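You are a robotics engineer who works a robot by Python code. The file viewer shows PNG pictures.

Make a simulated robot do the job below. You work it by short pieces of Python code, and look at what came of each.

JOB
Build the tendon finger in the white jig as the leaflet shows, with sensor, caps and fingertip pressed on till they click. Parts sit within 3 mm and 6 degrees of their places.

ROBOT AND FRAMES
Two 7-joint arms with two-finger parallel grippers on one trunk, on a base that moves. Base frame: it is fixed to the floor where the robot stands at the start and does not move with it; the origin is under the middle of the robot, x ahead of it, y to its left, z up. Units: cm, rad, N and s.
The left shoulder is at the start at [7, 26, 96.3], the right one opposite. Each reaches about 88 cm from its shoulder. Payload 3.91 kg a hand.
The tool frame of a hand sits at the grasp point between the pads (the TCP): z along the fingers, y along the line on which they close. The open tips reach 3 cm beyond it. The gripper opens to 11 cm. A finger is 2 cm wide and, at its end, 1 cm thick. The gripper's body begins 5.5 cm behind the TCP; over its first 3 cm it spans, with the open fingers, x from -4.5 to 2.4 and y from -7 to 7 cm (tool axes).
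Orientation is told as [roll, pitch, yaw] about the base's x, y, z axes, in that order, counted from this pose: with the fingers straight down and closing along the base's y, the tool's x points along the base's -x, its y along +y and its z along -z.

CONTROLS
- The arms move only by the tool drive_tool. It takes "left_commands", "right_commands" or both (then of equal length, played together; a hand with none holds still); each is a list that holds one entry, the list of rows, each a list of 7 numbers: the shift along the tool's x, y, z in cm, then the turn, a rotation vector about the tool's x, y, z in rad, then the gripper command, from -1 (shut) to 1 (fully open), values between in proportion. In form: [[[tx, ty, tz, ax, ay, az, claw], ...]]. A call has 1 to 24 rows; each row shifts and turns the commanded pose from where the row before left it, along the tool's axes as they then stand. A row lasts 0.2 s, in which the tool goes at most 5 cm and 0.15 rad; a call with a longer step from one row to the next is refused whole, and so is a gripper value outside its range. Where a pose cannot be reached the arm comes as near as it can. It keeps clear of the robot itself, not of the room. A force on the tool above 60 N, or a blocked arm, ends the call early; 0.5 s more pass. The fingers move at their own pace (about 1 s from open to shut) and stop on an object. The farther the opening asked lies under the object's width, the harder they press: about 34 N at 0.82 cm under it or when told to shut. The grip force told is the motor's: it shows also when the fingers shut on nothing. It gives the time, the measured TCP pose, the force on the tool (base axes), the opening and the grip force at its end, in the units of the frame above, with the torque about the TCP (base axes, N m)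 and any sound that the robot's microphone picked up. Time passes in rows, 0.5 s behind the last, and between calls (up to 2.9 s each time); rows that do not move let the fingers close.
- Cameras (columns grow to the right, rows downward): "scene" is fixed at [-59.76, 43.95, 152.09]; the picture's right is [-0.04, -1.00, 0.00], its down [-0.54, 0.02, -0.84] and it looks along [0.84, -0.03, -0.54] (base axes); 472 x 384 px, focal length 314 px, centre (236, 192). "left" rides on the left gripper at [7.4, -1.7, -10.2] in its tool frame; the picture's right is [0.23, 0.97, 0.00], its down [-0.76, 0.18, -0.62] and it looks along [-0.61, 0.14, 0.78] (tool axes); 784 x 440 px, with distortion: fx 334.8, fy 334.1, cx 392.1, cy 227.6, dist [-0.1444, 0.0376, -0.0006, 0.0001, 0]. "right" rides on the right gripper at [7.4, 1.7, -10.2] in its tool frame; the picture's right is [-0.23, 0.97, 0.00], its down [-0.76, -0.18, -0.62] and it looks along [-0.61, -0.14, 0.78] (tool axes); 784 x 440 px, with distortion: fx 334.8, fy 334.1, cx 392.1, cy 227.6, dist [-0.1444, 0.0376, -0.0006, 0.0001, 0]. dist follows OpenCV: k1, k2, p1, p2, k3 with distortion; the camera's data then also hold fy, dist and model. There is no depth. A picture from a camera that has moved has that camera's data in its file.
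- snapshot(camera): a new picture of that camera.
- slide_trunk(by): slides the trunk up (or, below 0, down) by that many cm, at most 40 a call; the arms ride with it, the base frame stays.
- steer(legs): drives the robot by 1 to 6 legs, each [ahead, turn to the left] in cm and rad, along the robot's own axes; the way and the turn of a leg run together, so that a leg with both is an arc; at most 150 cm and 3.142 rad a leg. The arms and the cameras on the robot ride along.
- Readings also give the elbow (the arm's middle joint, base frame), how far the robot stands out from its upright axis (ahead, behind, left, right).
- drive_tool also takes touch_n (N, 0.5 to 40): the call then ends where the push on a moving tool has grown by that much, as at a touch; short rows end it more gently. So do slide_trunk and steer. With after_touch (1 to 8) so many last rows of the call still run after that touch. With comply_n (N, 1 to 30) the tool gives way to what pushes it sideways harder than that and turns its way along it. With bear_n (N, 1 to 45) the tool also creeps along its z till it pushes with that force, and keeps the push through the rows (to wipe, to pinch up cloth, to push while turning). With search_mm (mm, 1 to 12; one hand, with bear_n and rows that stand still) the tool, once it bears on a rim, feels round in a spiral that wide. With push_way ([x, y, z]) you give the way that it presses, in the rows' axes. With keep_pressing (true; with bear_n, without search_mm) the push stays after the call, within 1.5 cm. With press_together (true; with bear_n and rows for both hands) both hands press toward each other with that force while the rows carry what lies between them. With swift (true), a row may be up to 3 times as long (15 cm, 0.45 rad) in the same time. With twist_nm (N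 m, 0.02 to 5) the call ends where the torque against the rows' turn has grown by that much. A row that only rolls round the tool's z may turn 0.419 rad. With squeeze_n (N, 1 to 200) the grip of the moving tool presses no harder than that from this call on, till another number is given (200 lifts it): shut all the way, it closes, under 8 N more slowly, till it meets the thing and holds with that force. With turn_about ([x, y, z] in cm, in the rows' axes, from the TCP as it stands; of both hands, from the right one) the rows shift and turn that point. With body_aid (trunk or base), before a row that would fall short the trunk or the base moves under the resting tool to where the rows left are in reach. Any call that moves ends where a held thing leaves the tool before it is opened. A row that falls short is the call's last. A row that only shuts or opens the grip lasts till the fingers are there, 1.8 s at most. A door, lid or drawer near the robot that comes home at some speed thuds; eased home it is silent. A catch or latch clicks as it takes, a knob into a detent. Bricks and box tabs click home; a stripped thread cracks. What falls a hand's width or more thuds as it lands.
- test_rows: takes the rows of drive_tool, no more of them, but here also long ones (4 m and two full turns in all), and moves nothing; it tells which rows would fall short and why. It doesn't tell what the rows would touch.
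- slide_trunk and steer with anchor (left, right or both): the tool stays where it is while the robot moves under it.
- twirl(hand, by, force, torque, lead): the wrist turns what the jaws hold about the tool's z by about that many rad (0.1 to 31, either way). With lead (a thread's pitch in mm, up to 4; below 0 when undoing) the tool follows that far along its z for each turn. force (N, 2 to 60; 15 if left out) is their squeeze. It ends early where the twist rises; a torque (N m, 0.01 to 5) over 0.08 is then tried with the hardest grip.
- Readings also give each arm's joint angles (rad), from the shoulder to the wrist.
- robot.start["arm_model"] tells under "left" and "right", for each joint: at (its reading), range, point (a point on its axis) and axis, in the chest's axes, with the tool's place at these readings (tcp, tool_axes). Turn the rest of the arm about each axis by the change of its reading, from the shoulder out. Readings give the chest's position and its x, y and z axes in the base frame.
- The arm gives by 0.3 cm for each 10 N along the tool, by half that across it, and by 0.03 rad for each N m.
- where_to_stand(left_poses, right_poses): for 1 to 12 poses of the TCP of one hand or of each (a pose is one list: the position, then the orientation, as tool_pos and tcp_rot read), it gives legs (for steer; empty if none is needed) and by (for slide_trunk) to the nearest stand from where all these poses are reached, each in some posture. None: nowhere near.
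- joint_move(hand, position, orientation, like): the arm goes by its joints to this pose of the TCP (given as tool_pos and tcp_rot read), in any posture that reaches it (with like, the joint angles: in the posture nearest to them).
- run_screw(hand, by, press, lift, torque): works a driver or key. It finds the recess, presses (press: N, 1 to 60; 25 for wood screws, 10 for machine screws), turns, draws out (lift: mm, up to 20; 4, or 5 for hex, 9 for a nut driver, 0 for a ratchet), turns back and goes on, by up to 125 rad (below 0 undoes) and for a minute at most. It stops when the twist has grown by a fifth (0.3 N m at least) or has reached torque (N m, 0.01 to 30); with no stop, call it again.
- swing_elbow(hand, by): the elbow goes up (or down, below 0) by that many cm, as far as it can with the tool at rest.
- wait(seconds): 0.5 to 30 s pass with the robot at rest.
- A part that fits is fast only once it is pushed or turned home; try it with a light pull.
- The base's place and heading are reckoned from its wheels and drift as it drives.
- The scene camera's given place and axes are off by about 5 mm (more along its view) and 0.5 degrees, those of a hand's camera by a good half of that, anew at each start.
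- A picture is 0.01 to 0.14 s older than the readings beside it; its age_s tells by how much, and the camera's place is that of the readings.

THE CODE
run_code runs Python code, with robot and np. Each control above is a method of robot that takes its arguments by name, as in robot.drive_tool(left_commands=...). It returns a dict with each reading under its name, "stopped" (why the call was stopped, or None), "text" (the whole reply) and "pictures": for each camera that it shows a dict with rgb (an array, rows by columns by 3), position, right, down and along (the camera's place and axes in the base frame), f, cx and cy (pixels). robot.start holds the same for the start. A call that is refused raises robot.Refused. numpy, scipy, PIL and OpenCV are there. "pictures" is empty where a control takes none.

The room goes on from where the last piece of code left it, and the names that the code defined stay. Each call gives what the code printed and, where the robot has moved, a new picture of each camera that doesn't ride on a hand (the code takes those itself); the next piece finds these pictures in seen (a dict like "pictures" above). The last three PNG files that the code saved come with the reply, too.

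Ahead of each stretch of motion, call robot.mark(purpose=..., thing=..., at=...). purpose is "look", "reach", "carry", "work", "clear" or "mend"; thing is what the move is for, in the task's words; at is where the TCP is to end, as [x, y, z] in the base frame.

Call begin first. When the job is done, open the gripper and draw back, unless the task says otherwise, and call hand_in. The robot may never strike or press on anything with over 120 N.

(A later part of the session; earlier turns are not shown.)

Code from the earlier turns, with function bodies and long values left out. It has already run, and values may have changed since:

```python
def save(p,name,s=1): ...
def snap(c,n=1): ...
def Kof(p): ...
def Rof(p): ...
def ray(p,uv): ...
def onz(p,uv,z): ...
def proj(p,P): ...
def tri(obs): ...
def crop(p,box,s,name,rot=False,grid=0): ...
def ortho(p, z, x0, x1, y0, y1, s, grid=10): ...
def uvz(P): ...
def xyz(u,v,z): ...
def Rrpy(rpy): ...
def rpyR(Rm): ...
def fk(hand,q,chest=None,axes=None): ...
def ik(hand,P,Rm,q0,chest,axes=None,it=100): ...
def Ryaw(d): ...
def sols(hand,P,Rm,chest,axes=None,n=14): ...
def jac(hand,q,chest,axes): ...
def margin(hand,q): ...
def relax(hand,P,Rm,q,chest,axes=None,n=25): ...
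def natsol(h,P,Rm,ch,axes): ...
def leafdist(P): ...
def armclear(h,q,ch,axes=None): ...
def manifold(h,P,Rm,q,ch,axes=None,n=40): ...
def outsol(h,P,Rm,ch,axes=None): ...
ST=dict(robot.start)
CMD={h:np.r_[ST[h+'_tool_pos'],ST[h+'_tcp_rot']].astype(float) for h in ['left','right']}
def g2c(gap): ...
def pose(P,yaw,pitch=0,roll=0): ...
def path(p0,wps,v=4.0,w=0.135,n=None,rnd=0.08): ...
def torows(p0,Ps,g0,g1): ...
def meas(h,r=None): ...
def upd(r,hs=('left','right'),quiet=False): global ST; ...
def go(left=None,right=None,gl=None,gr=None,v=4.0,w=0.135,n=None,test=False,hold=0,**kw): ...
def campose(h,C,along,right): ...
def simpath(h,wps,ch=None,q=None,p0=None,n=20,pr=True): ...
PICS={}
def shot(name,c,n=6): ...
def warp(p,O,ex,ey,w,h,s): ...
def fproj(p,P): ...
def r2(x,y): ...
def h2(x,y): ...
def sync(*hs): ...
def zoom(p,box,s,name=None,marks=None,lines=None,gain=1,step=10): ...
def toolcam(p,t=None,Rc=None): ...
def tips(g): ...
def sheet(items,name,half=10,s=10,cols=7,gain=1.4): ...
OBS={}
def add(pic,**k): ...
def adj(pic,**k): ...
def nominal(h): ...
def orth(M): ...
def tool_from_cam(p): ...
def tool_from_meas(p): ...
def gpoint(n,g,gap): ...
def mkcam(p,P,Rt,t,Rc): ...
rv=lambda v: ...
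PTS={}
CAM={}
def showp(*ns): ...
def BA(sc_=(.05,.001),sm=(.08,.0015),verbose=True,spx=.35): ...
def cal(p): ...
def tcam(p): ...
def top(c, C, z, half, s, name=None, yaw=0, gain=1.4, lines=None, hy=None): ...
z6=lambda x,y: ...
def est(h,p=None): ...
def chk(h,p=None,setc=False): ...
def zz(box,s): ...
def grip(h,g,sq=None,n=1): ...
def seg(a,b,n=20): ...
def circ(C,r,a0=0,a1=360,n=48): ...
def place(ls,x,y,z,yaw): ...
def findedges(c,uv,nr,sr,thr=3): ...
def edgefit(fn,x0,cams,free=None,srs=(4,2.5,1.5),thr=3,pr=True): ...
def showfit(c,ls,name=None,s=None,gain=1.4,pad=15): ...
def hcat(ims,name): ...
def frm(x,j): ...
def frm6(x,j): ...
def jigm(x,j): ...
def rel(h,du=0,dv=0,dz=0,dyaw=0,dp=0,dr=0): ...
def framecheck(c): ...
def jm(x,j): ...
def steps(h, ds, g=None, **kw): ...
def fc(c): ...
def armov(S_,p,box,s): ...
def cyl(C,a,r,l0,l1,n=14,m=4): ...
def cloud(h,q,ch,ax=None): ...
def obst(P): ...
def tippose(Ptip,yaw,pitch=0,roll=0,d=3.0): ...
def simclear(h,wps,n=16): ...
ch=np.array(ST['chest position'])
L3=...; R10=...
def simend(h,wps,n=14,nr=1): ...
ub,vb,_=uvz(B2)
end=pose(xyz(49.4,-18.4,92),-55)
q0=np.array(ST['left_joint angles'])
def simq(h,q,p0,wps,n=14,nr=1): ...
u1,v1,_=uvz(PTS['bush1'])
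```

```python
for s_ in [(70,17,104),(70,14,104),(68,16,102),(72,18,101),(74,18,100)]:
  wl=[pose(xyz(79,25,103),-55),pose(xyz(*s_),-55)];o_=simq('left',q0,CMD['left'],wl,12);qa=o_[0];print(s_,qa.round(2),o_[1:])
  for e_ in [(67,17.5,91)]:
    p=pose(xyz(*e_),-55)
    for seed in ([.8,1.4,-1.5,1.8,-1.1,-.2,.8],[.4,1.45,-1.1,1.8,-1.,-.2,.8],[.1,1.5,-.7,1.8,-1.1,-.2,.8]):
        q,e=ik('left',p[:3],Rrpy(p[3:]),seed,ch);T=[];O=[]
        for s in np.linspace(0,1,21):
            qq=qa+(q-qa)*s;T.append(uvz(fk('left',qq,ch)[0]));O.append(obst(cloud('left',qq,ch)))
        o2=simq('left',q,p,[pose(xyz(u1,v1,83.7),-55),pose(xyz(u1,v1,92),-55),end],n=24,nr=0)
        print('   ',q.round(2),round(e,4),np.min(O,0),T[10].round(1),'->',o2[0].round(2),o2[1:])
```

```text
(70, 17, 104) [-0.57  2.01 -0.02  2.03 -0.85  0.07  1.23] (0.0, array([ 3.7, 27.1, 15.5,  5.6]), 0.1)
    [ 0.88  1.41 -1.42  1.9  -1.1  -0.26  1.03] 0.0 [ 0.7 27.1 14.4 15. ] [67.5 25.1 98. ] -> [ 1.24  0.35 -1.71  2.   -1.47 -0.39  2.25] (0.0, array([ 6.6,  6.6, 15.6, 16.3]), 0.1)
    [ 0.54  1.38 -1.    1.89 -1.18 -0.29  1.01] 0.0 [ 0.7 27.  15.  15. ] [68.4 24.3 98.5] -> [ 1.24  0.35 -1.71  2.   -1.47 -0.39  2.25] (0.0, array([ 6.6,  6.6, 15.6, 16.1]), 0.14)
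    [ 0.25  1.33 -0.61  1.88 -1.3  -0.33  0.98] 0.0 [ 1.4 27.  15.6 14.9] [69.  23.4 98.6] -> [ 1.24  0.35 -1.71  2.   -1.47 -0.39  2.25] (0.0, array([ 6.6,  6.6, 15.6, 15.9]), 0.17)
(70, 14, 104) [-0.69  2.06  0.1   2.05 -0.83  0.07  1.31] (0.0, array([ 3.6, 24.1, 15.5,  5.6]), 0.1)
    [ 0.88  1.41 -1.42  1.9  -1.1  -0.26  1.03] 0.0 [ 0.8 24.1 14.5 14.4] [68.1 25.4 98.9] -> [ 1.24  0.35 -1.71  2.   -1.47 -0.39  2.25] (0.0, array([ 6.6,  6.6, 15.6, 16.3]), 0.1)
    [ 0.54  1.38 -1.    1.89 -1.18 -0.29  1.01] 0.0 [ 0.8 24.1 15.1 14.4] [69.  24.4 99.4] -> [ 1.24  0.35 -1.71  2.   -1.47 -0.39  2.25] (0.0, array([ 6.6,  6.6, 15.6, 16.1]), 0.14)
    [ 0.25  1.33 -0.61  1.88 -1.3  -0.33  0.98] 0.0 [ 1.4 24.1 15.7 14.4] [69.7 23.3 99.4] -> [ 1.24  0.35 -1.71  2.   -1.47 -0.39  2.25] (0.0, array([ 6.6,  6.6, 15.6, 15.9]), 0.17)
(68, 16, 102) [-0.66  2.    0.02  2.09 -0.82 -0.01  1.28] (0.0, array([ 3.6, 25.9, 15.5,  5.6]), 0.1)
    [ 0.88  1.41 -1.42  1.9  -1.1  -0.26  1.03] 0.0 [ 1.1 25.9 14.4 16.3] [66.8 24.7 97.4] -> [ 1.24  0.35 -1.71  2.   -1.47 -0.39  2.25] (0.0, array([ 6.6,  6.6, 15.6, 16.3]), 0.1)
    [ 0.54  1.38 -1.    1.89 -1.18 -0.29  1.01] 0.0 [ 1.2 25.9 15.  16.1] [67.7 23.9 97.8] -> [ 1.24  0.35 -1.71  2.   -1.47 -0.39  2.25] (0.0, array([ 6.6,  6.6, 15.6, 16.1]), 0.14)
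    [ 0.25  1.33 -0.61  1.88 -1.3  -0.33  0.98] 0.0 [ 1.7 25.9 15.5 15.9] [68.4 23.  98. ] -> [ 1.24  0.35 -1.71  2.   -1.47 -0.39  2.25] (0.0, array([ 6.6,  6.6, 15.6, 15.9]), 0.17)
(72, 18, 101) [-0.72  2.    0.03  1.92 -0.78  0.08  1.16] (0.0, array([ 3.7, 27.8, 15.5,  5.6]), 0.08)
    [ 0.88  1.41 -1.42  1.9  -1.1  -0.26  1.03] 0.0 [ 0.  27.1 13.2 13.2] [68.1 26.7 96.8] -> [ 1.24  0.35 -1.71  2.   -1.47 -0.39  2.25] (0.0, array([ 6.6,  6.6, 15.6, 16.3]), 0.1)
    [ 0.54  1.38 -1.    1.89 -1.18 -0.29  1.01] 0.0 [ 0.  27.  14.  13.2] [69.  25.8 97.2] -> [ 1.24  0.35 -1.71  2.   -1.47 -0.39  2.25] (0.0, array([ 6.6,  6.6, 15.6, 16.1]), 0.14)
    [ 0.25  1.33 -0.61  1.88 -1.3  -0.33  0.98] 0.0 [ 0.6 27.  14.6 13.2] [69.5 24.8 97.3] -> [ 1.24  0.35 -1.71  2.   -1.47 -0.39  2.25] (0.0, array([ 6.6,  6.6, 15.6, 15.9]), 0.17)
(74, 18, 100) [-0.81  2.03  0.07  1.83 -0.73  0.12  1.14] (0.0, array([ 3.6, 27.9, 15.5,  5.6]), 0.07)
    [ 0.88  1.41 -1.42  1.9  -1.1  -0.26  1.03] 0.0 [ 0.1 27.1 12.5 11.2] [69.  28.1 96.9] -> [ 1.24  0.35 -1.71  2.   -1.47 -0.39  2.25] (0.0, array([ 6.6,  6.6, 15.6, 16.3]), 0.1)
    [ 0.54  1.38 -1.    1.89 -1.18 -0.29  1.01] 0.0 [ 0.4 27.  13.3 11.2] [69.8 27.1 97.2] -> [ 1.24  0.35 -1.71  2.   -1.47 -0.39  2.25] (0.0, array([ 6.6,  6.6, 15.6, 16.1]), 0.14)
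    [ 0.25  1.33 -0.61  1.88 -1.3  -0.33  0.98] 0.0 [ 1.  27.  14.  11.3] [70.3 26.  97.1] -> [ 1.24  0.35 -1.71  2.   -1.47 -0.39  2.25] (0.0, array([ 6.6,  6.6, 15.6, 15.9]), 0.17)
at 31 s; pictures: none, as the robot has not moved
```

```python
for s_,pt,rl in [((78.4,41.6,103.5),0,0),((78.4,38,103.5),0,0),((78.4,34,103),0,0),((78,30,103),0,0),((76,26,103),0,0),((79.8,41.6,101),0,10),((79.8,41.6,101),0,15),((79.8,41.6,103),0,10),((79.8,41.6,103),0,15)]:
    p=pose(xyz(*s_),-55,pt,rl);o_=simq('left',q0,CMD['left'],[p],6);q=o_[0];print(s_,pt,rl,q.round(2),fk('left',q,ch)[2][3].round(1),o_[2])
    for qq in manifold('left',p[:3],Rrpy(p[3:]),q,ch)[::4]:
        if qq[4]<-1.1:
            o_=simq('left',qq,p,[pose(xyz(79.5,vb,91),-55),pose(xyz(ub,vb,83.7),-55)],nr=0)
            print('    ',qq.round(2),fk('left',qq,ch)[2][3].round(1),'->',o_[0].round(2),o_[1:])
```

```text
(78.4, 41.6, 103.5) 0 0 [-0.44  1.9  -0.48  1.25 -0.72  0.54  0.54] [ 26.3  62.3 142.5] [ 3.2 51.1 14.4  5.6]
     [-1.11  1.58  0.91  1.02 -1.41  0.11  0.08] [ 22.8  63.8 133.6] -> [-1.15  1.76 -0.04  1.18 -0.4   0.5   0.68] (0.275, array([ 0.2, 48.1,  2.1,  6.1]), 0.46)
     [-0.78  1.59  0.57  1.03 -1.4   0.12  0.09] [ 22.8  63.8 133.8] -> [-1.15  1.76 -0.04  1.18 -0.4   0.5   0.68] (0.275, array([ 0.2, 48.1,  2.1,  6.1]), 0.46)
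     [-0.46  1.6   0.21  1.04 -1.37  0.15  0.1 ] [ 22.8  63.8 134.3] -> [-1.15  1.76 -0.04  1.18 -0.4   0.5   0.68] (0.275, array([ 0.2, 48.1,  2.1,  6.1]), 0.43)
     [-0.28  1.67 -0.14  1.1  -1.24  0.27  0.19] [ 23.2  63.7 136.4] -> [-1.15  1.76 -0.04  1.18 -0.4   0.5   0.68] (0.275, array([ 0.2, 48.1,  2.1,  6.1]), 0.39)
(78.4, 38, 103.5) 0 0 [-0.44  1.91 -0.42  1.36 -0.74  0.47  0.61] [ 26.7  62.  143.2] [ 3.2 47.9 15.   5.6]
     [-1.15  1.58  0.97  1.17 -1.41  0.07  0.22] [ 22.7  63.8 133.6] -> [-1.15  1.73  0.03  1.16 -0.53  0.52  0.57] (0.297, array([ 0.1, 47.7,  1.9,  6. ]), 0.31)
     [-0.81  1.58  0.63  1.17 -1.41  0.08  0.23] [ 22.7  63.8 133.8] -> [-1.15  1.73  0.03  1.16 -0.53  0.52  0.57] (0.297, array([ 0.1, 47.7,  1.9,  6. ]), 0.31)
     [-0.49  1.59  0.28  1.18 -1.39  0.1   0.24] [ 22.8  63.8 134.1] -> [-1.15  1.73  0.03  1.16 -0.53  0.52  0.57] (0.297, array([ 0.1, 47.7,  1.9,  6. ]), 0.26)
     [-0.27  1.66 -0.07  1.22 -1.27  0.2   0.3 ] [ 23.1  63.7 136.1] -> [-1.15  1.73  0.03  1.16 -0.53  0.52  0.57] (0.297, array([ 0.1, 47.7,  1.9,  6. ]), 0.22)
(78.4, 34, 103) 0 0 [-0.49  1.92 -0.31  1.45 -0.77  0.4   0.69] [ 27.6  61.8 143.3] [ 2.8 43.8 15.3  5.6]
     [-1.08  1.6   0.87  1.3  -1.38  0.07  0.38] [ 23.5  63.7 134. ] -> [-1.15  1.83 -0.22  1.2  -0.22  0.57  0.79] (0.298, array([ 0.2, 44.2,  1.9,  6.1]), 0.43)
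     [-0.76  1.62  0.51  1.31 -1.34  0.1   0.39] [ 23.6  63.7 134.6] -> [-1.15  1.83 -0.22  1.2  -0.22  0.57  0.79] (0.298, array([ 0.2, 44.2,  1.9,  6.1]), 0.43)
     [-0.49  1.67  0.15  1.34 -1.26  0.16  0.43] [ 23.9  63.6 136.2] -> [-1.15  1.83 -0.22  1.2  -0.22  0.57  0.79] (0.298, array([ 0.2, 44.2,  1.9,  6.1]), 0.43)
(78, 30, 103) 0 0 [-0.53  1.94 -0.22  1.54 -0.79  0.34  0.79] [ 28.6  61.5 143.7] [ 2.8 39.9 15.4  5.7]
     [-1.14  1.63  0.93  1.43 -1.37  0.05  0.52] [ 24.4  63.6 134.3] -> [-1.15  1.75 -0.04  1.18 -0.41  0.51  0.67] (0.28, array([ 0.2, 40.4,  2.1,  6.1]), 0.45)
     [-0.83  1.65  0.57  1.44 -1.32  0.09  0.54] [ 24.6  63.5 135.3] -> [-1.15  1.75 -0.04  1.18 -0.41  0.51  0.67] (0.28, array([ 0.2, 40.4,  2.1,  6.1]), 0.45)
     [-0.58  1.71  0.2   1.47 -1.21  0.16  0.59] [ 25.1  63.3 137.4] -> [-1.15  1.75 -0.04  1.18 -0.41  0.51  0.67] (0.28, array([ 0.2, 40.4,  2.1,  6.1]), 0.4)
(76, 26, 103) 0 0 [-0.52  1.95 -0.18  1.69 -0.81  0.25  0.9 ] [ 28.7  61.3 144.3] [ 2.6 35.9 15.3  5.9]
     [-1.1   1.63  0.89  1.61 -1.36  0.02  0.7 ] [ 24.4  63.6 134.4] -> [-1.15  1.83 -0.21  1.2  -0.23  0.57  0.78] (0.299, array([ 0.2, 36.7,  1.9,  6.5]), 0.46)
     [-0.79  1.66  0.53  1.62 -1.31  0.05  0.72] [ 24.6  63.5 135.6] -> [-1.15  1.83 -0.21  1.2  -0.23  0.57  0.78] (0.299, array([ 0.2, 36.7,  1.9,  6.5]), 0.46)
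     [-0.54  1.74  0.16  1.64 -1.18  0.11  0.76] [ 25.4  63.2 138.2] -> [-1.15  1.75 -0.02  1.17 -0.45  0.52  0.64] (0.291, array([ 0.1, 36.7,  2. ,  6.5]), 0.23)
(79.8, 41.6, 101) 0 10 [-0.16  1.8  -0.66  1.32 -0.64  0.32  0.53] [ 22.8  63.2 140.4] [ 2.7 51.1 14.   5.6]
     [ 2.59  1.75 -2.54  1.12 -1.37 -0.16  0.03] [ 18.9  63.5 128.4] -> [ 1.14  1.24 -2.46  0.83 -0.32  0.58  0.7 ] (0.0, array([ 0.4, 42.7,  1.5,  5.9]), 0.22)
     [ 2.22  1.69 -2.35  1.16 -1.24 -0.03  0.11] [ 18.9  63.8 130.9] -> [ 1.14  1.24 -2.46  0.83 -0.32  0.58  0.7 ] (0.0, array([ 0.4, 42.7,  1.5,  5.9]), 0.14)
     [ 1.84  1.66 -2.08  1.19 -1.17  0.04  0.16] [ 19.   63.9 132.4] -> [ 1.08  1.25 -2.31  0.8  -0.42  0.56  0.6 ] (0.0, array([ 0.6, 43. ,  1.5,  5.9]), 0.07)
     [ 1.48  1.65 -1.78  1.21 -1.12  0.08  0.2 ] [ 19.2  63.9 133.4] -> [ 0.93  1.26 -1.99  0.74 -0.61  0.52  0.42] (0.0, array([ 1.3, 43.5,  1.5,  5.9]), 0.05)
(79.8, 41.6, 101) 0 15 [ 0.02  1.82 -0.86  1.4  -0.52  0.24  0.56] [ 21.2  63.2 140.9] [ 2.5 51.2 14.1  5.6]
     [ 2.72  1.9  -2.37  1.16 -1.46 -0.4  -0.06] [ 17.1  62.4 123.7] -> [ 2.97  2.16 -2.57  0.88 -1.3  -0.63 -0.43] (0.168, array([ 0. , 48.1,  0.1,  6.5]), 0.19)
     [ 2.38  1.81 -2.33  1.23 -1.28 -0.19  0.06] [ 16.3  63.3 127.8] -> [ 1.14  1.24 -2.46  0.83 -0.32  0.58  0.7 ] (0.0, array([ 0.4, 42.7,  1.5,  6. ]), 0.22)
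     [ 2.    1.75 -2.14  1.28 -1.14 -0.06  0.15] [ 16.3  63.7 130.8] -> [ 1.14  1.24 -2.46  0.82 -0.32  0.58  0.7 ] (0.0, array([ 0.4, 42.7,  1.5,  6. ]), 0.1)
(79.8, 41.6, 103) 0 10 [-0.13  1.85 -0.7   1.35 -0.63  0.35  0.55] [ 22.7  62.9 142.1] [ 2.6 51.2 15.3  5.6]
     [ 2.63  1.76 -2.47  1.11 -1.46 -0.22  0.01] [ 18.9  63.5 128.3] -> [ 1.14  1.24 -2.46  0.83 -0.32  0.58  0.7 ] (0.0, array([ 0.4, 42.7,  1.5,  5.9]), 0.22)
     [ 2.25  1.7  -2.28  1.16 -1.34 -0.08  0.09] [ 18.6  63.8 130.9] -> [ 1.14  1.24 -2.46  0.83 -0.32  0.58  0.7 ] (0.0, array([ 0.4, 42.7,  1.5,  5.9]), 0.14)
     [ 1.87  1.67 -2.01  1.19 -1.26 -0.    0.14] [ 18.7  63.9 132.4] -> [ 1.07  1.25 -2.3   0.8  -0.43  0.56  0.6 ] (0.0, array([ 0.7, 43.1,  1.5,  5.9]), 0.08)
     [ 1.5   1.66 -1.72  1.21 -1.2   0.05  0.18] [ 18.8  63.9 133.6] -> [ 0.92  1.26 -1.98  0.74 -0.62  0.52  0.42] (0.0, array([ 1.4, 43.5,  1.5,  5.9]), 0.06)
     [ 1.14  1.67 -1.42  1.23 -1.14  0.1   0.21] [ 19.   63.9 134.7] -> [ 0.76  1.24 -1.63  0.64 -0.81  0.45  0.21] (0.0, array([ 2.4, 43.7,  1.5,  5.9]), 0.06)
(79.8, 41.6, 103) 0 15 [ 0.04  1.86 -0.88  1.43 -0.54  0.26  0.57] [ 20.9  62.9 142.4] [ 2.1 51.2 15.4  5.6]
     [ 2.59  1.85 -2.3   1.2  -1.46 -0.33 -0.  ] [ 16.7  63.  125.9] -> [ 1.14  1.24 -2.46  0.83 -0.32  0.58  0.7 ] (0.0, array([ 0.4, 42.7,  1.5,  6. ]), 0.3)
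     [ 2.21  1.78 -2.17  1.26 -1.3  -0.16  0.09] [ 16.1  63.5 129.4] -> [ 1.14  1.24 -2.46  0.83 -0.32  0.58  0.7 ] (0.0, array([ 0.4, 42.7,  1.5,  6. ]), 0.16)
     [ 1.83  1.74 -1.95  1.3  -1.18 -0.05  0.17] [ 16.1  63.7 132. ] -> [ 1.07  1.25 -2.3   0.8  -0.43  0.56  0.6 ] (0.0, array([ 0.6, 43. ,  1.5,  6. ]), 0.08)
at 31 s; pictures: none, as the robot has not moved
```

```python
p=pose(xyz(80.6,41.6,102.5),-55,0,12);o_=simq('left',q0,CMD['left'],[p],6);print(o_)
robot.mark(purpose='reach',thing='brass bush behind the leaflet',at=[40.1,79.3,83.7])
go(left=[p])
q=np.array(ST['left_joint angles']);t_,Rt,_,_=fk('left',q,ch);print(ST['left_elbow'])
M=manifold('left',t_,Rt,q,ch)
for qq in M[::3]:print('   ',qq.round(2),fk('left',qq,ch)[2][3].round(1),obst(cloud('left',qq,ch)))
qq=min(M,key=lambda a:abs(a[0]-.75));by=float(fk('left',qq,ch)[2][3][2]-fk('left',q,ch)[2][3][2]);print(qq,by)
if abs(qq[0]-.75)<.15:
    r=robot.swing_elbow(hand='left',by=by);upd(r,['left']);print(ST['left_elbow'])
    wl=[pose(xyz(79.6,vb,91),-55),pose(xyz(ub,vb,83.7),-55)]
    print(simq('left',np.array(ST['left_joint angles']),CMD['left'],wl,nr=0),simq('left',np.array(ST['left_joint angles']),CMD['left'],wl,nr=1));go(left=wl,test=True)
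```

```text
(array([-0.114,  1.826, -0.698,  1.336, -0.617,  0.319,  0.537]), 0.0, array([ 3.1, 51.2, 15.5,  5.5]), 0.1)
t 31.7 stopped: None {"left joints allow a turn about the tool's z of": [4.363, -2.618]} chest [12.34, -0.01, 133.99]
  left pos [ 42.13  80.05 102.76] uvz [ 80.426  41.408 102.76 ] rpy [ 11.86   0.06 -55.12] err [-0.033 -0.257  0.26  -0.002  0.001 -0.002] 
    F [-0.3, -0.1, 0.3] T [0.0, -0.02, 0.0] gap 2.56 gf 0.1 q [-0.066, 1.817, -0.705, 1.339, -0.658, 0.307, 0.513]
[22.46, 63.18, 141.21]
    [ 2.71  1.79 -2.49  1.11 -1.45 -0.27 -0.01] [ 18.9  63.3 127.3] [ 3.1 51.2 15.7  6. ]
    [ 2.43  1.73 -2.39  1.15 -1.34 -0.14  0.06] [ 18.6  63.7 129.7] [ 3.1 51.2 15.7  6. ]
    [ 2.15  1.69 -2.22  1.18 -1.27 -0.06  0.11] [ 18.5  63.8 131.3] [ 3.1 51.2 15.7  6. ]
    [ 1.86  1.67 -2.02  1.2  -1.21 -0.    0.15] [ 18.6  63.9 132.4] [ 3.1 51.2 15.7  6. ]
    [ 1.59  1.67 -1.8   1.22 -1.16  0.04  0.18] [ 18.7  63.9 133.3] [ 3.1 51.2 15.7  6. ]
    [ 1.31  1.66 -1.58  1.23 -1.12  0.07  0.21] [ 18.9  63.9 134.1] [ 3.1 51.2 15.7  6. ]
    [ 1.03  1.67 -1.36  1.25 -1.08  0.1   0.24] [ 19.1  63.9 134.9] [ 3.1 51.2 15.7  6. ]
    [ 0.75  1.68 -1.14  1.26 -1.02  0.14  0.27] [ 19.3  63.9 135.9] [ 3.1 51.2 15.7  6. ]
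    [ 0.47  1.7  -0.94  1.28 -0.95  0.18  0.32] [ 19.8  63.8 137.1] [ 3.1 51.2 15.7  6. ]
    [ 0.19  1.75 -0.79  1.31 -0.83  0.24  0.4 ] [ 20.6  63.6 138.9] [ 3.1 51.2 15.7  6. ]
    [-0.07  1.82 -0.7   1.34 -0.66  0.31  0.51] [ 22.2  63.2 141.1] [ 3.1 51.2 15.7  6. ]
    [-0.28  1.9  -0.7   1.37 -0.44  0.36  0.66] [ 24.5  62.4 143.3] [ 3.1 51.2 15.7  6. ]
    [-0.47  1.99 -0.74  1.39 -0.19  0.4   0.81] [ 27.4  61.4 144.9] [ 3.1 51.2 15.7  6. ]
    [-0.64  2.07 -0.8   1.39  0.06  0.4   0.97] [ 30.7  60.3 145.6] [ 3.1 51.2 15.7  6. ]
    [-0.81  2.14 -0.87  1.38  0.32  0.38  1.13] [ 34.   59.1 145.3] [ 3.1 50.  15.7  6. ]
    [-0.97  2.2  -0.96  1.35  0.57  0.33  1.29] [ 37.1  58.  144. ] [ 3.1 47.2 15.7  6. ]
    [-1.14  2.26 -1.05  1.31  0.81  0.25  1.45] [ 39.9  56.9 141.8] [ 3.1 44.2 15.7  6. ]
[ 0.754  1.681 -1.142  1.261 -1.022  0.139  0.273] -5.227321293406277
t 33.3 stopped: None {} chest [12.29, 0.0, 133.91]
  left pos [ 42.24  80.22 102.66] uvz [ 80.613  41.485 102.66 ] rpy [ 11.86  -0.06 -55.23] err [ 0.077 -0.087  0.16  -0.002 -0.001 -0.004] 
    F [-1.1, -0.8, -0.6] T [0.02, 0.05, -0.02] gap 2.56 gf 0.1 q [0.59, 1.691, -1.023, 1.267, -0.981, 0.164, 0.297]
[19.58, 63.93, 136.41]
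(array([ 0.651,  1.148, -1.201,  0.394, -1.048,  0.301, -0.132]), 0.0, array([ 2.6, 43. ,  1.5,  5.7]), 0.1) (array([ 0.799,  1.243, -1.712,  0.672, -0.763,  0.468,  0.262]), 0.0, array([ 2.4, 43.7,  1.5,  5.7]), 0.11)
7 rows; every row is in reach
at 33 s; pictures: scene
```

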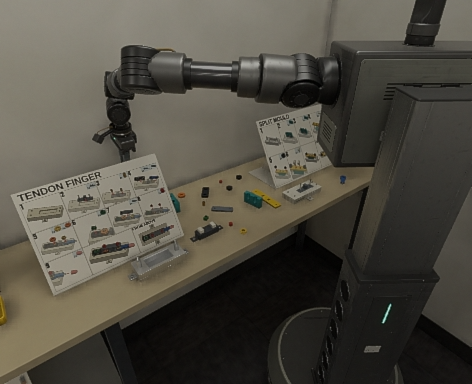

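```python
L4=shot('L4','left')
go(left=[pose(xyz(80,vb,96),-55),pose(xyz(ub+.3,vb+.2,88.5),-55)],v=2.5)
L5=shot('L5','left');chk('left',L5)
q=np.array(ST['left_joint angles']);ch=np.array(ST['chest position']);print(obst(cloud('left',q,ch)),simq('left',q,CMD['left'],[pose(xyz(ub,vb,83.7),-55)],nr=0))
zoom(L5,(250,0,530,280),4,'a.png',gain=1.2)
hcat([zoom(L3,(170,170,320,280),6),zoom(L3,(360,40,405,85),14)],'b.png')
zoom(R10,(340,85,440,205),9,'c.png',gain=1.3);
```

```text
t 35.2 stopped: None {"left joints allow a turn about the tool's z of": [3.316, -3.491]} chest [12.18, -0.01, 134.04]
  left pos [40.34 79.44 88.42] uvz [78.61  41.935 88.42 ] rpy [  0.11   0.06 -55.  ] err [ 0.055 -0.186 -0.08   0.002  0.001 -0.   ] 
    F [0.5, -0.2, 0.5] T [0.01, -0.04, 0.01] gap 2.56 gf 0.0 q [0.59, 1.311, -1.058, 0.691, -1.108, 0.19, -0.026]
est left [40.336 79.462 88.445] [78.619 41.956 88.445] [  0.11   0.07 -55.01] minus cmd [ 0.051 -0.164 -0.055] [ 0.11  0.07 -0.01]
[ 3.4 48.8  4.7  6.8] (array([ 0.662,  1.143, -1.222,  0.387, -1.044,  0.311, -0.126]), 0.0, array([ 2.9, 42.8,  1.5,  6.6]), 0.03)
at 35 s; pictures: scene, a.png, b.png, c.png
```

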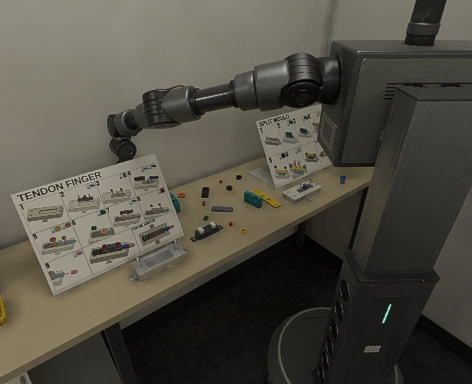

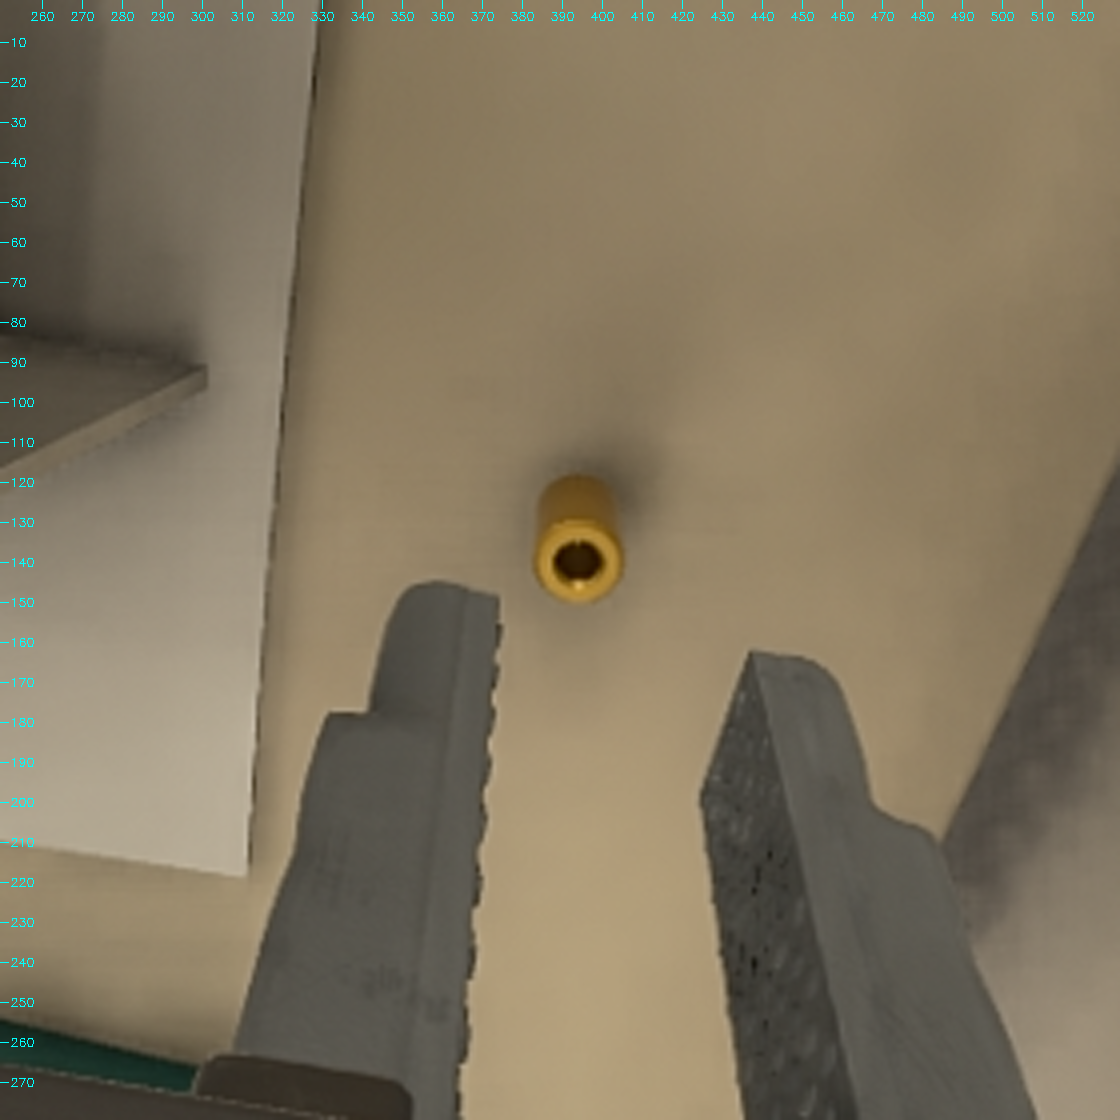

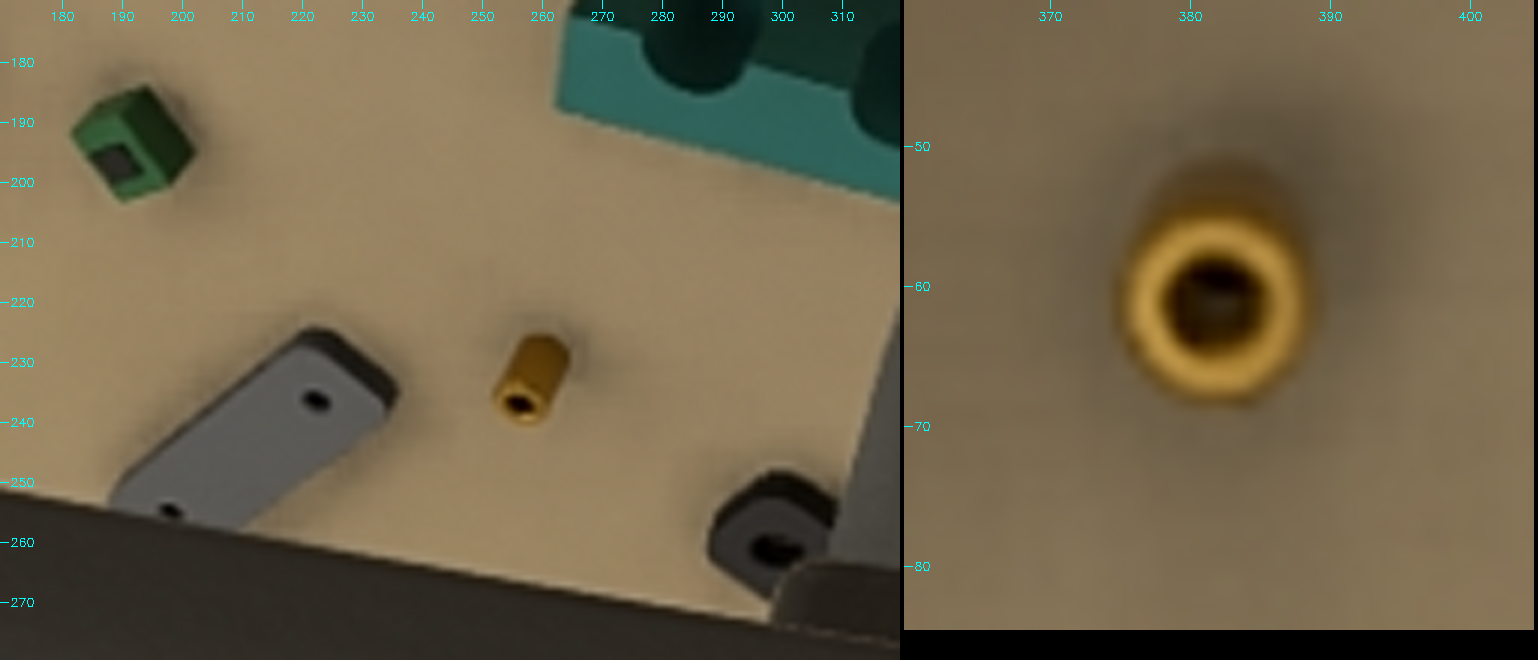

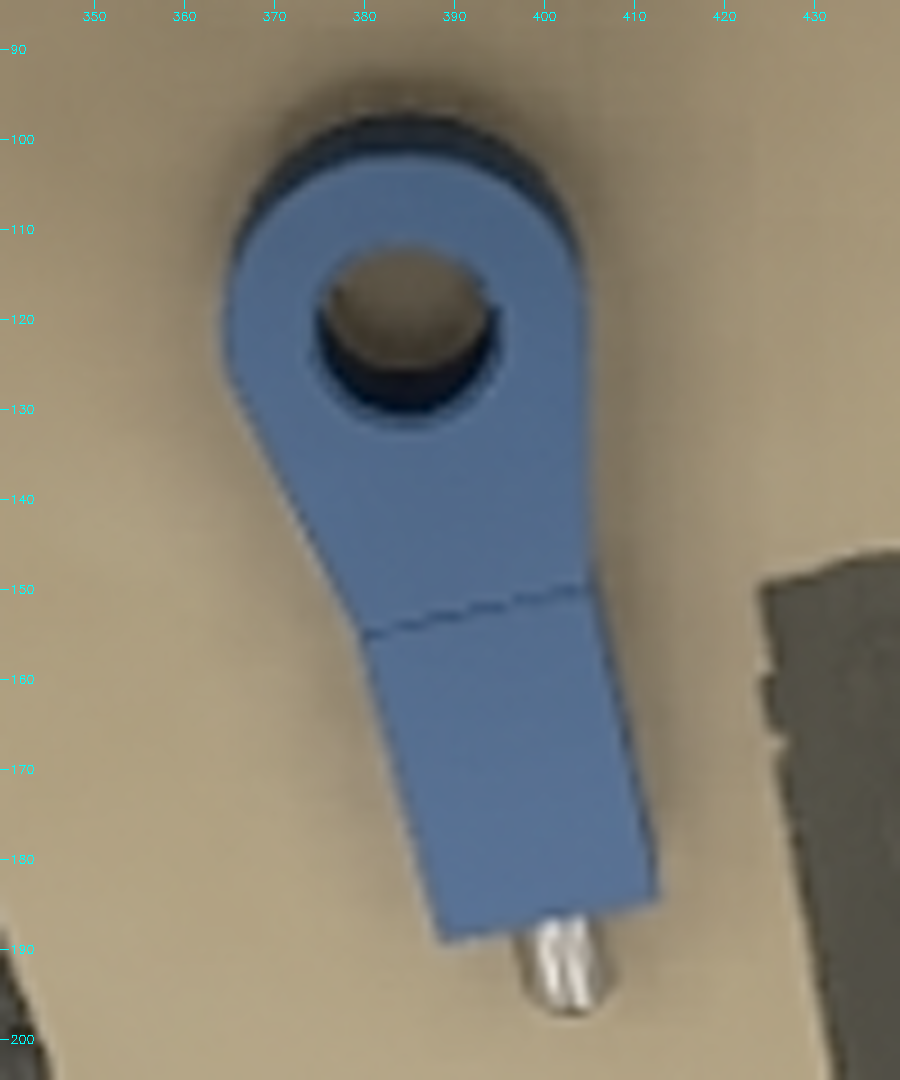

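```python
z6=zz((170,170),6);z4=zz((250,0),4)
add('L3',chip=z6(117,161),ch2=z6(317,401),ch1=z6(170,512),bush1=z6(521,404),bh=z6(778,549),bush2=zz((360,40),14)(1215-904,306),foot=h2(659,246.5))
add('L5',bush2=z4(578,564),foot=z4(247,877),Ap=z4(499,596),Bp=z4(750,650),Bm=z4(699,794))
add('L0',bush2=(784-620/4-.5,300-581/4-.5),foot=(784-897/4-.5,300-644/4-.5))
add('R10',blh=zz((340,85),9)(407,336))
z4=zz((220,0),4)
add('R9',pFL=z4(468,153),pBL=z4(656,100),pBR=z4(778,635),pFR=z4(626,665),sF=z4(344,363),sB=z4(904,220),tF1=z4(271,306),tF2=z4(322,437),tB1=z4(949,130),tB2=z4(969,275),pinL=z4(575,273),pinR=z4(684,676))
for k in [k for k in OBS if k[1] in('jFL','jBL','jBR','jFR') or k==('R4','Am')]: OBS.pop(k)
ks=[k for k in OBS if k[0] in('L3','L5','R9','R10') or k[1] in ('foot','bush2')]
sheet([(a+' '+b,PICS[a],OBS[a,b]) for a,b in ks],'a.png')
BA(sc_=(.1,.001),sm=(.09,.0012));showp()
```

```text
cost 123.5 dof 228
L [-0.372 -0.338  0.494  0.005  0.006 -0.001] [0.025 0.016 0.028 0.001 0.002 0.001]
R [ 0.03   0.33  -0.118  0.009  0.002  0.001] [0.026 0.016 0.029 0.001 0.001 0.001]
g [ 2.351 -6.389  4.583  2.516 -6.389  0.956  0.081] drift [ 0.092 -0.128 -0.001] camoff [-0.13   0.025 -0.055 -0.    -0.    -0.     0.067 -0.021  0.05   0.
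 -0.     0.   ]
L0 [-0.016  0.042  0.062] [ 0.1 -0.4 -0.3] rms 0.14 []
L1 [-0.012 -0.007 -0.083] [0.1 0.4 0.1] rms 0.12 []
L2 [ 0.045 -0.012  0.066] [0.2 0.5 0.1] rms 0.15 []
L3 [0.062 0.016 0.004] [ 0.  -0.4  0.6] rms 0.12 []
L5 [-0.044 -0.045 -0.031] [ 0.  -0.4  0.1] rms 0.15 []
R0 [-0.051 -0.002 -0.032] [-0.5  0.5  0.4] rms 0.29 []
R10 [-0.002 -0.047  0.01 ] [-0.5 -0.5 -1.1] rms 0.03 []
R2 [-0.094 -0.031 -0.012] [-0.1 -0.4 -0.9] rms 0.25 [('Bm', [-0.0, -1.0])]
R3 [ 0.009 -0.046  0.028] [-0.4 -0.1  0.2] rms 0.30 []
R4 [-0.051 -0.034 -0.028] [-0.1 -0.2 -0.8] rms 0.19 []
R6 [ 0.102 -0.02   0.065] [-1.  -0.5  0.4] rms 0.15 []
R9 [-0.008 -0.015 -0.042] [-0.2 -0.  -0.5] rms 0.21 []
yh1 [43.358 24.265 80.714] [49.435 -4.993 80.714] [0.054 0.059 0.079]
k1 [56.011 42.878 81.505] [70.475  2.998 81.505] [0.067 0.062 0.088]
k2 [65.305 38.357 81.506] [75.495 -6.037 81.506] [0.078 0.061 0.088]
ch1 [40.801 42.959 80.729] [58.063 11.788 80.729] [0.052 0.061 0.071]
ch2 [41.512 48.928 80.729] [62.069 16.269 80.729] [0.054 0.061 0.071]
bh [51.271 53.247 80.926] [72.54  14.209 80.926] [0.062 0.06  0.08 ]
bush1 [44.474 53.371 81.751] [67.044 18.21  81.751] [0.059 0.063 0.08 ]
chip [35.247 52.117 81.376] [58.766 22.475 81.376] [0.052 0.063 0.075]
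jFL [43.958 16.854 82.278] [ 45.676 -11.408  82.278] None
jBL [49.775 20.968 82.28 ] [ 52.8   -11.374  82.28 ] None
jBR [59.495  7.41  82.277] [ 52.986 -28.055  82.277] None
pFL [49.059 13.61  82.336] [ 47.993 -16.991  82.336] [0.047 0.044 0.074]
pBL [51.365 15.245 82.338] [ 50.82  -16.974  82.338] [0.047 0.044 0.074]
oh [51.628 63.068 80.83 ] [78.465 22.05  80.83 ] [0.093 0.109 0.152]
yh2 [53.462 31.504 80.714] [61.864 -4.858 80.714] [0.071 0.072 0.08 ]
blh [64.517 -9.884 80.968] [ 47.18  -45.102  80.968] [0.058 0.053 0.111]
jFR [53.727  3.256 82.281] [ 45.878 -28.15   82.281] None
pBR [56.403  8.069 82.335] [ 50.83  -25.742  82.335] [0.055 0.05  0.074]
pFR [54.161  6.567 82.341] [ 48.133 -25.686  82.341] [0.053 0.052 0.074]
pinF [ 79.164 -23.435  83.775] [ 51.405 -64.604  83.775] [0.062 0.113 0.164]
blk [ 78.012 -20.628  82.264] [ 52.072 -61.644  82.264] [0.062 0.098 0.234]
pinN [ 76.897 -17.892  83.775] [ 52.728 -58.762  83.775] [0.052 0.064 0.164]
b1 [ 76.968 -20.382  82.154] [ 51.358 -60.843  82.154] [0.053 0.091 0.194]
b2 [ 78.574 -19.718  82.155] [ 53.055 -61.22   82.155] [0.059 0.084 0.194]
b3 [ 79.085 -20.961  82.154] [ 52.76  -62.532  82.154] [0.062 0.097 0.194]
b4 [ 77.531 -21.628  82.154] [ 51.104 -62.186  82.154] [0.055 0.104 0.193]
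sF [47.938  9.338 80.503] [ 44.625 -19.847  80.503] [0.048 0.047 0.08 ]
sB [55.742 14.902 80.502] [ 54.208 -19.765  80.502] [0.052 0.045 0.08 ]
tF1 [46.485  9.743 80.241] [ 43.667 -18.682  80.241] [0.048 0.046 0.075]
tF2 [47.845  7.83  80.242] [ 43.683 -21.029  80.242] [0.048 0.048 0.075]
tB1 [55.846 16.417 80.242] [ 55.163 -18.584  80.242] [0.051 0.045 0.075]
tB2 [57.201 14.514 80.244] [ 55.182 -20.92   80.244] [0.053 0.045 0.075]
bush2 [40.208 79.195 81.81 ] [78.361 41.811 81.81 ] [0.056 0.054 0.094]
foot [41.185 70.834 80.27 ] [74.365 34.401 80.27 ] [0.054 0.061 0.082]
at 35 s; pictures: a.png
```

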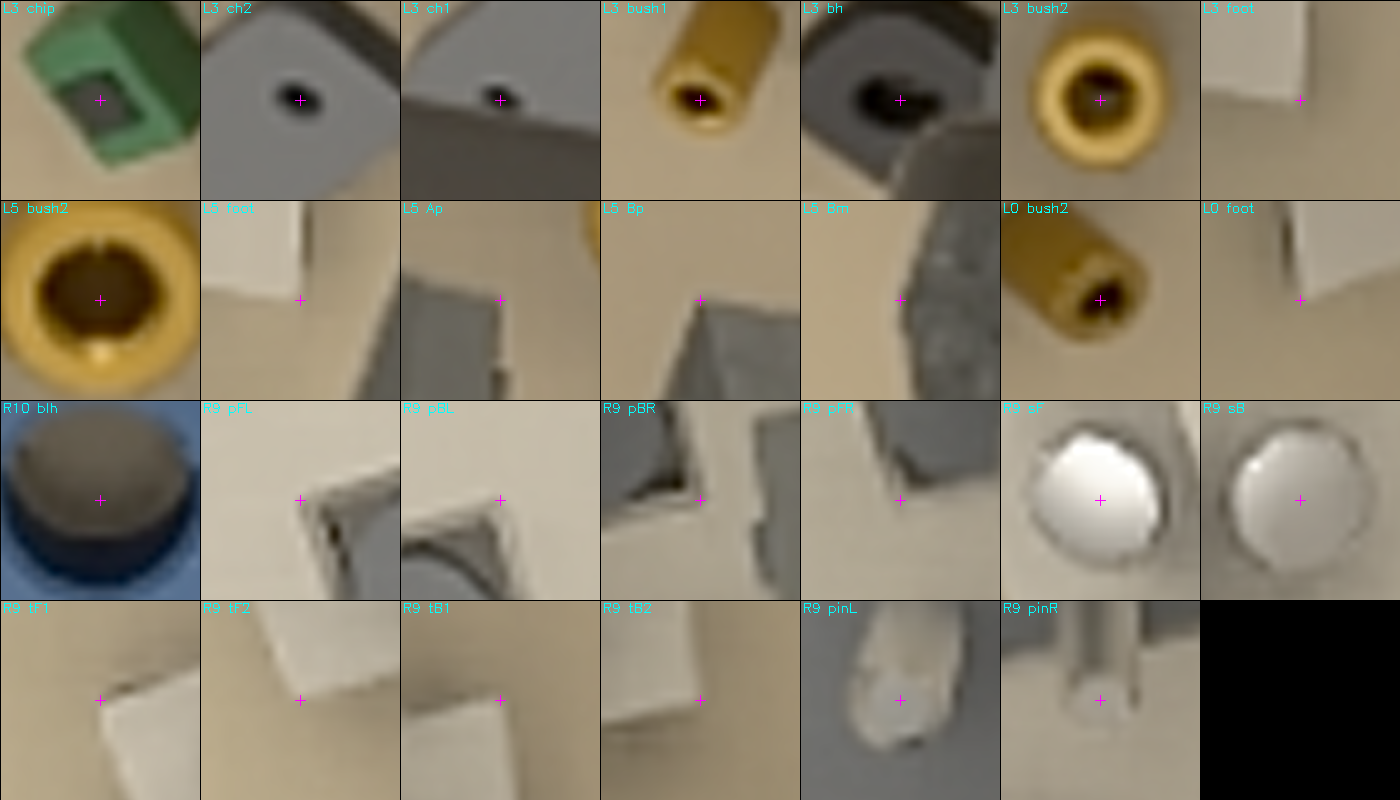

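```python
def bushm(x,j):
    # x: top centre xyz, r, h ; camera side direction from CS[j]
    cpos=CS[j]['position'];a=np.degrees(np.arctan2(cpos[1]-x[1],cpos[0]-x[0]))
    return [circ(x[:3]-[0,0,.04],x[3],a+90,a+270,30),circ(x[:3]-[0,0,x[4]-.04],x[3],a-75,a+75,24)]
CS=[CAM['L5'],CAM['L3']]
xb=edgefit(bushm,np.r_[PTS['bush2'],.56,1.8],CS,srs=(2,1.2))
def to(h,c,P,yaw=None):
    p=CMD[h].copy();p[:3]+=np.array(P)-c['P']
    if yaw is not None:
        d=np.radians(yaw)-rpyR(c['Rt'])[2];p[5]+=(d+np.pi)%(2*np.pi)-np.pi
    return p
tgt=to('left',CAM['L5'],[PTS['bush2'][0],PTS['bush2'][1],83.7])
robot.mark(purpose='reach',thing='brass bush behind the leaflet',at=[40.2,79.2,83.7])
go(left=[tgt],v=1.6)
L6=shot('L6','left');chk('left',L6);c=cal(L6);CS=[c]
print(obst(cloud('left',np.array(ST['left_joint angles']),ST['chest position'])))
x_=edgefit(bushm,xb,CS,free=[0,1],srs=(6,3,1.5));print(c['Rt'].T@(x_[:3]-c['P']))
showfit(c,bushm(x_,0),'a.png',pad=50);
```

```text
fit [40.203 79.207 81.791  0.546  1.867] med 0.16 n 108
t 36.7 stopped: None {"left joints allow a turn about the tool's z of": [3.665, -3.316]} chest [12.23, -0.0, 134.04]
  left pos [40.26 79.24 83.76] uvz [78.429 41.817 83.76 ] rpy [ -0.06   0.06 -55.12] err [ 0.103 -0.168  0.015 -0.001  0.001 -0.002] 
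    F [0.3, 0.1, 0.2] T [0.02, 0.0, -0.05] gap 2.56 gf 0.0 q [0.649, 1.155, -1.194, 0.414, -1.049, 0.291, -0.124]
est left [40.305 79.154 83.836] [78.417 41.721 83.836] [ -0.01   0.01 -55.13] minus cmd [ 0.148 -0.254  0.091] [-0.01  0.01 -0.13]
[ 3.  43.4  1.6  6.9]
fit [40.15  79.196 81.791  0.546  1.867] med 0.25 n 54
[ 0.122 -0.103  2.045]
at 37 s; pictures: scene, a.png
```

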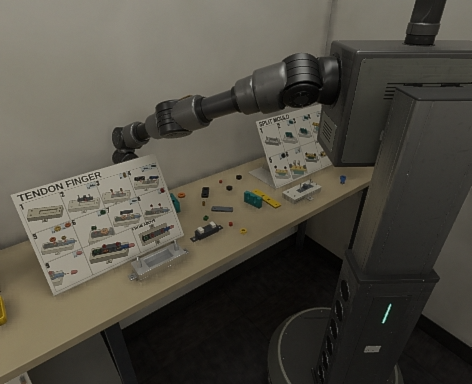

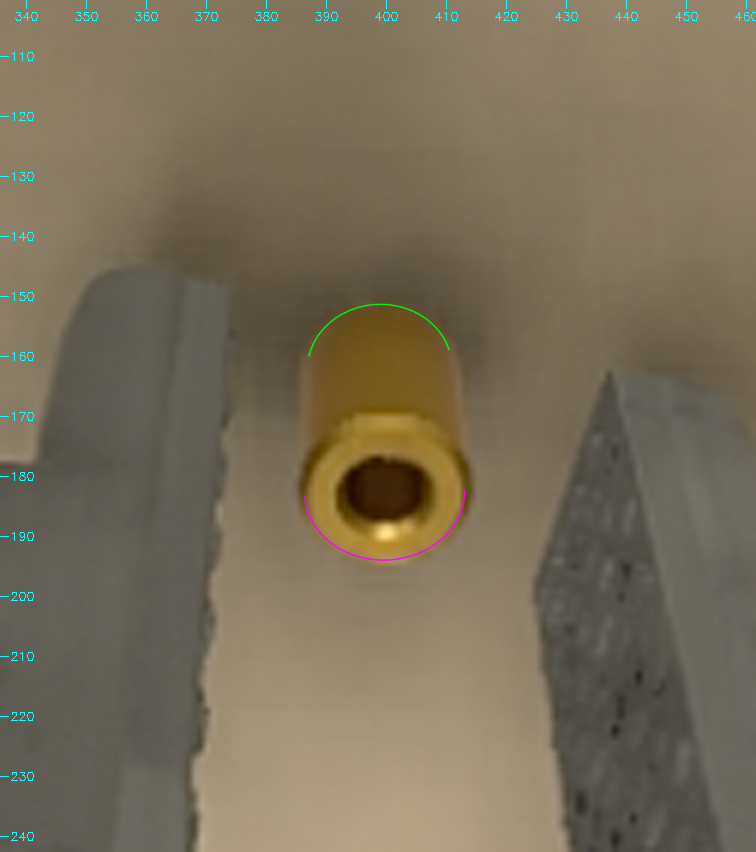

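```python
r=grip('left',-1,15)
L7=shot('L7','left');zoom(L7,(340,110,460,240),8,'a.png',gain=1.4)
q=np.array(ST['left_joint angles']);ch=np.array(ST['chest position'])
end=pose(xyz(49.4,-18.25,91.8),-55)
for via in [[(78.8,42,91),(79,25,95),(66,8,95)],[(78.8,42,93),(78.5,26,97),(64,8,96)],[(78.8,42,94),(78,25,97.5)],[(78.8,42,93),(78,25,96)]]:
    wl=[pose(xyz(*v_),-55) for v_ in via]+[end]
    print(via,simq('left',q,CMD['left'],wl,n=30,nr=0),simq('left',q,CMD['left'],wl,n=30,nr=1));go(left=wl,test=True)
```

```text
t 38.1 stopped: None {'left_mean force': [0.1, -0.1, 0.26], 'right_mean force': [-0.07, 0.0, 0.17], "left joints allow a turn about the tool's z of": [3.665, -3.316]} chest [12.2, -0.01, 134.04]
  left pos [40.3  79.38 83.85] uvz [78.542 41.909 83.85 ] rpy [ -0.06   0.06 -55.12] err [ 0.143 -0.028  0.105 -0.001  0.001 -0.002] 
    F [-0.7, 0.0, 0.5] T [-0.02, 0.01, 0.01] gap 1.1 gf 14.6 q [0.665, 1.147, -1.222, 0.391, -1.049, 0.311, -0.129]
[(78.8, 42, 91), (79, 25, 95), (66, 8, 95)] (array([ 1.228,  0.357, -1.708,  1.989, -1.466, -0.398,  2.244]), 0.0, array([3.3, 5.9, 2.4, 6.4]), 0.15) (array([ 1.5  ,  0.261, -2.128,  2.02 , -1.069, -0.302,  2.312]), 0.0, array([3.5, 5.9, 2.4, 6.4]), 0.15)
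21 rows; every row is in reach
[(78.8, 42, 93), (78.5, 26, 97), (64, 8, 96)] (array([ 1.228,  0.357, -1.708,  1.989, -1.466, -0.398,  2.244]), 0.0, array([2.3, 6.6, 2.4, 6.6]), 0.15) (array([ 1.5  ,  0.261, -2.128,  2.02 , -1.069, -0.302,  2.312]), 0.0, array([2.3, 6.6, 2.4, 6.6]), 0.15)
22 rows; every row is in reach
[(78.8, 42, 94), (78, 25, 97.5)] (array([ 1.228,  0.357, -1.708,  1.989, -1.466, -0.398,  2.244]), 0.0, array([1.9, 5.6, 2.4, 6.6]), 0.15) (array([ 1.5  ,  0.261, -2.128,  2.02 , -1.069, -0.302,  2.312]), 0.0, array([1.9, 5.6, 2.4, 6.6]), 0.16)
22 rows; every row is in reach
[(78.8, 42, 93), (78, 25, 96)] (array([ 1.228,  0.357, -1.708,  1.989, -1.466, -0.398,  2.244]), 0.0, array([2.4, 5.5, 2.4, 6.6]), 0.15) (array([ 1.5  ,  0.261, -2.128,  2.02 , -1.069, -0.302,  2.312]), 0.0, array([2.4, 5.5, 2.4, 6.6]), 0.15)
21 rows; every row is in reach
at 38 s; pictures: scene, a.png
```

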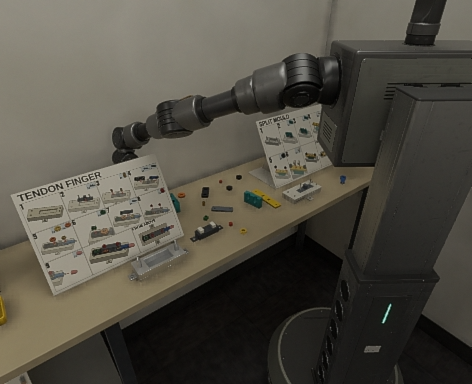

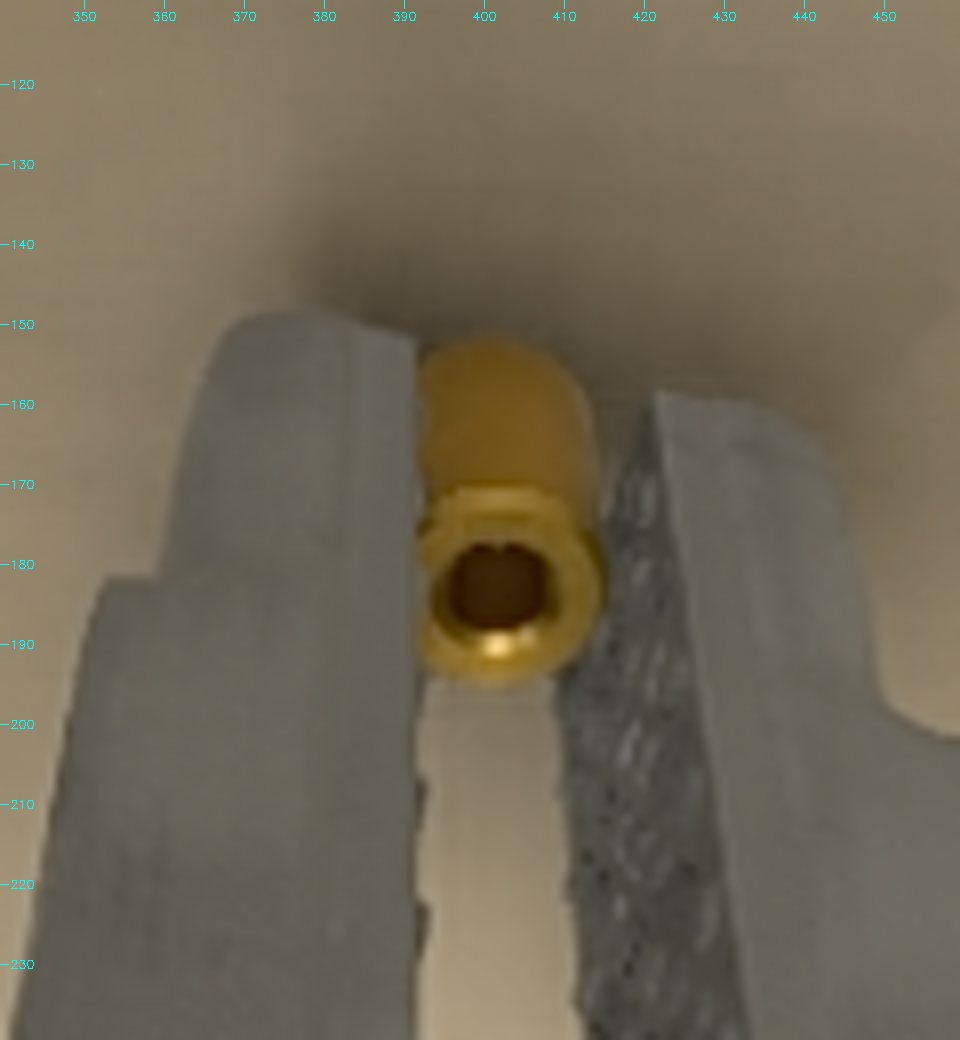

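```python
wl=[pose(xyz(*v_),-55) for v_ in [(78.8,42,91),(79,25,95),(65,8,95),(52,-8,94)]]+[end]
robot.mark(purpose='carry',thing='brass bush onto the left pin',at=[51.0,13.3,86.2])
go(left=wl)
L8=shot('L8','left');chk('left',L8);zoom(L8,(240,0,560,280),4,'a.png',gain=1.1);
```

```text
t 42.8 stopped: None {"left joints allow a turn about the tool's z of": [5.411, -0.698]} chest [12.21, -0.04, 134.0]
  left pos [51.1  13.17 91.9 ] uvz [ 49.413 -18.522  91.9  ] rpy [ -0.17   0.11 -55.12] err [ 0.166 -0.215  0.1   -0.003  0.002 -0.002] 
    F [0.7, 0.5, 0.5] T [0.05, 0.03, -0.01] gap 1.1 gf 14.7 q [1.403, 0.307, -1.967, 2.009, -1.227, -0.33, 2.285]
est left [51.049 13.074 91.917] [ 49.316 -18.571  91.917] [ -0.16   0.08 -55.12] minus cmd [ 0.115 -0.311  0.117] [-0.16  0.08 -0.12]
at 43 s; pictures: scene, a.png
```

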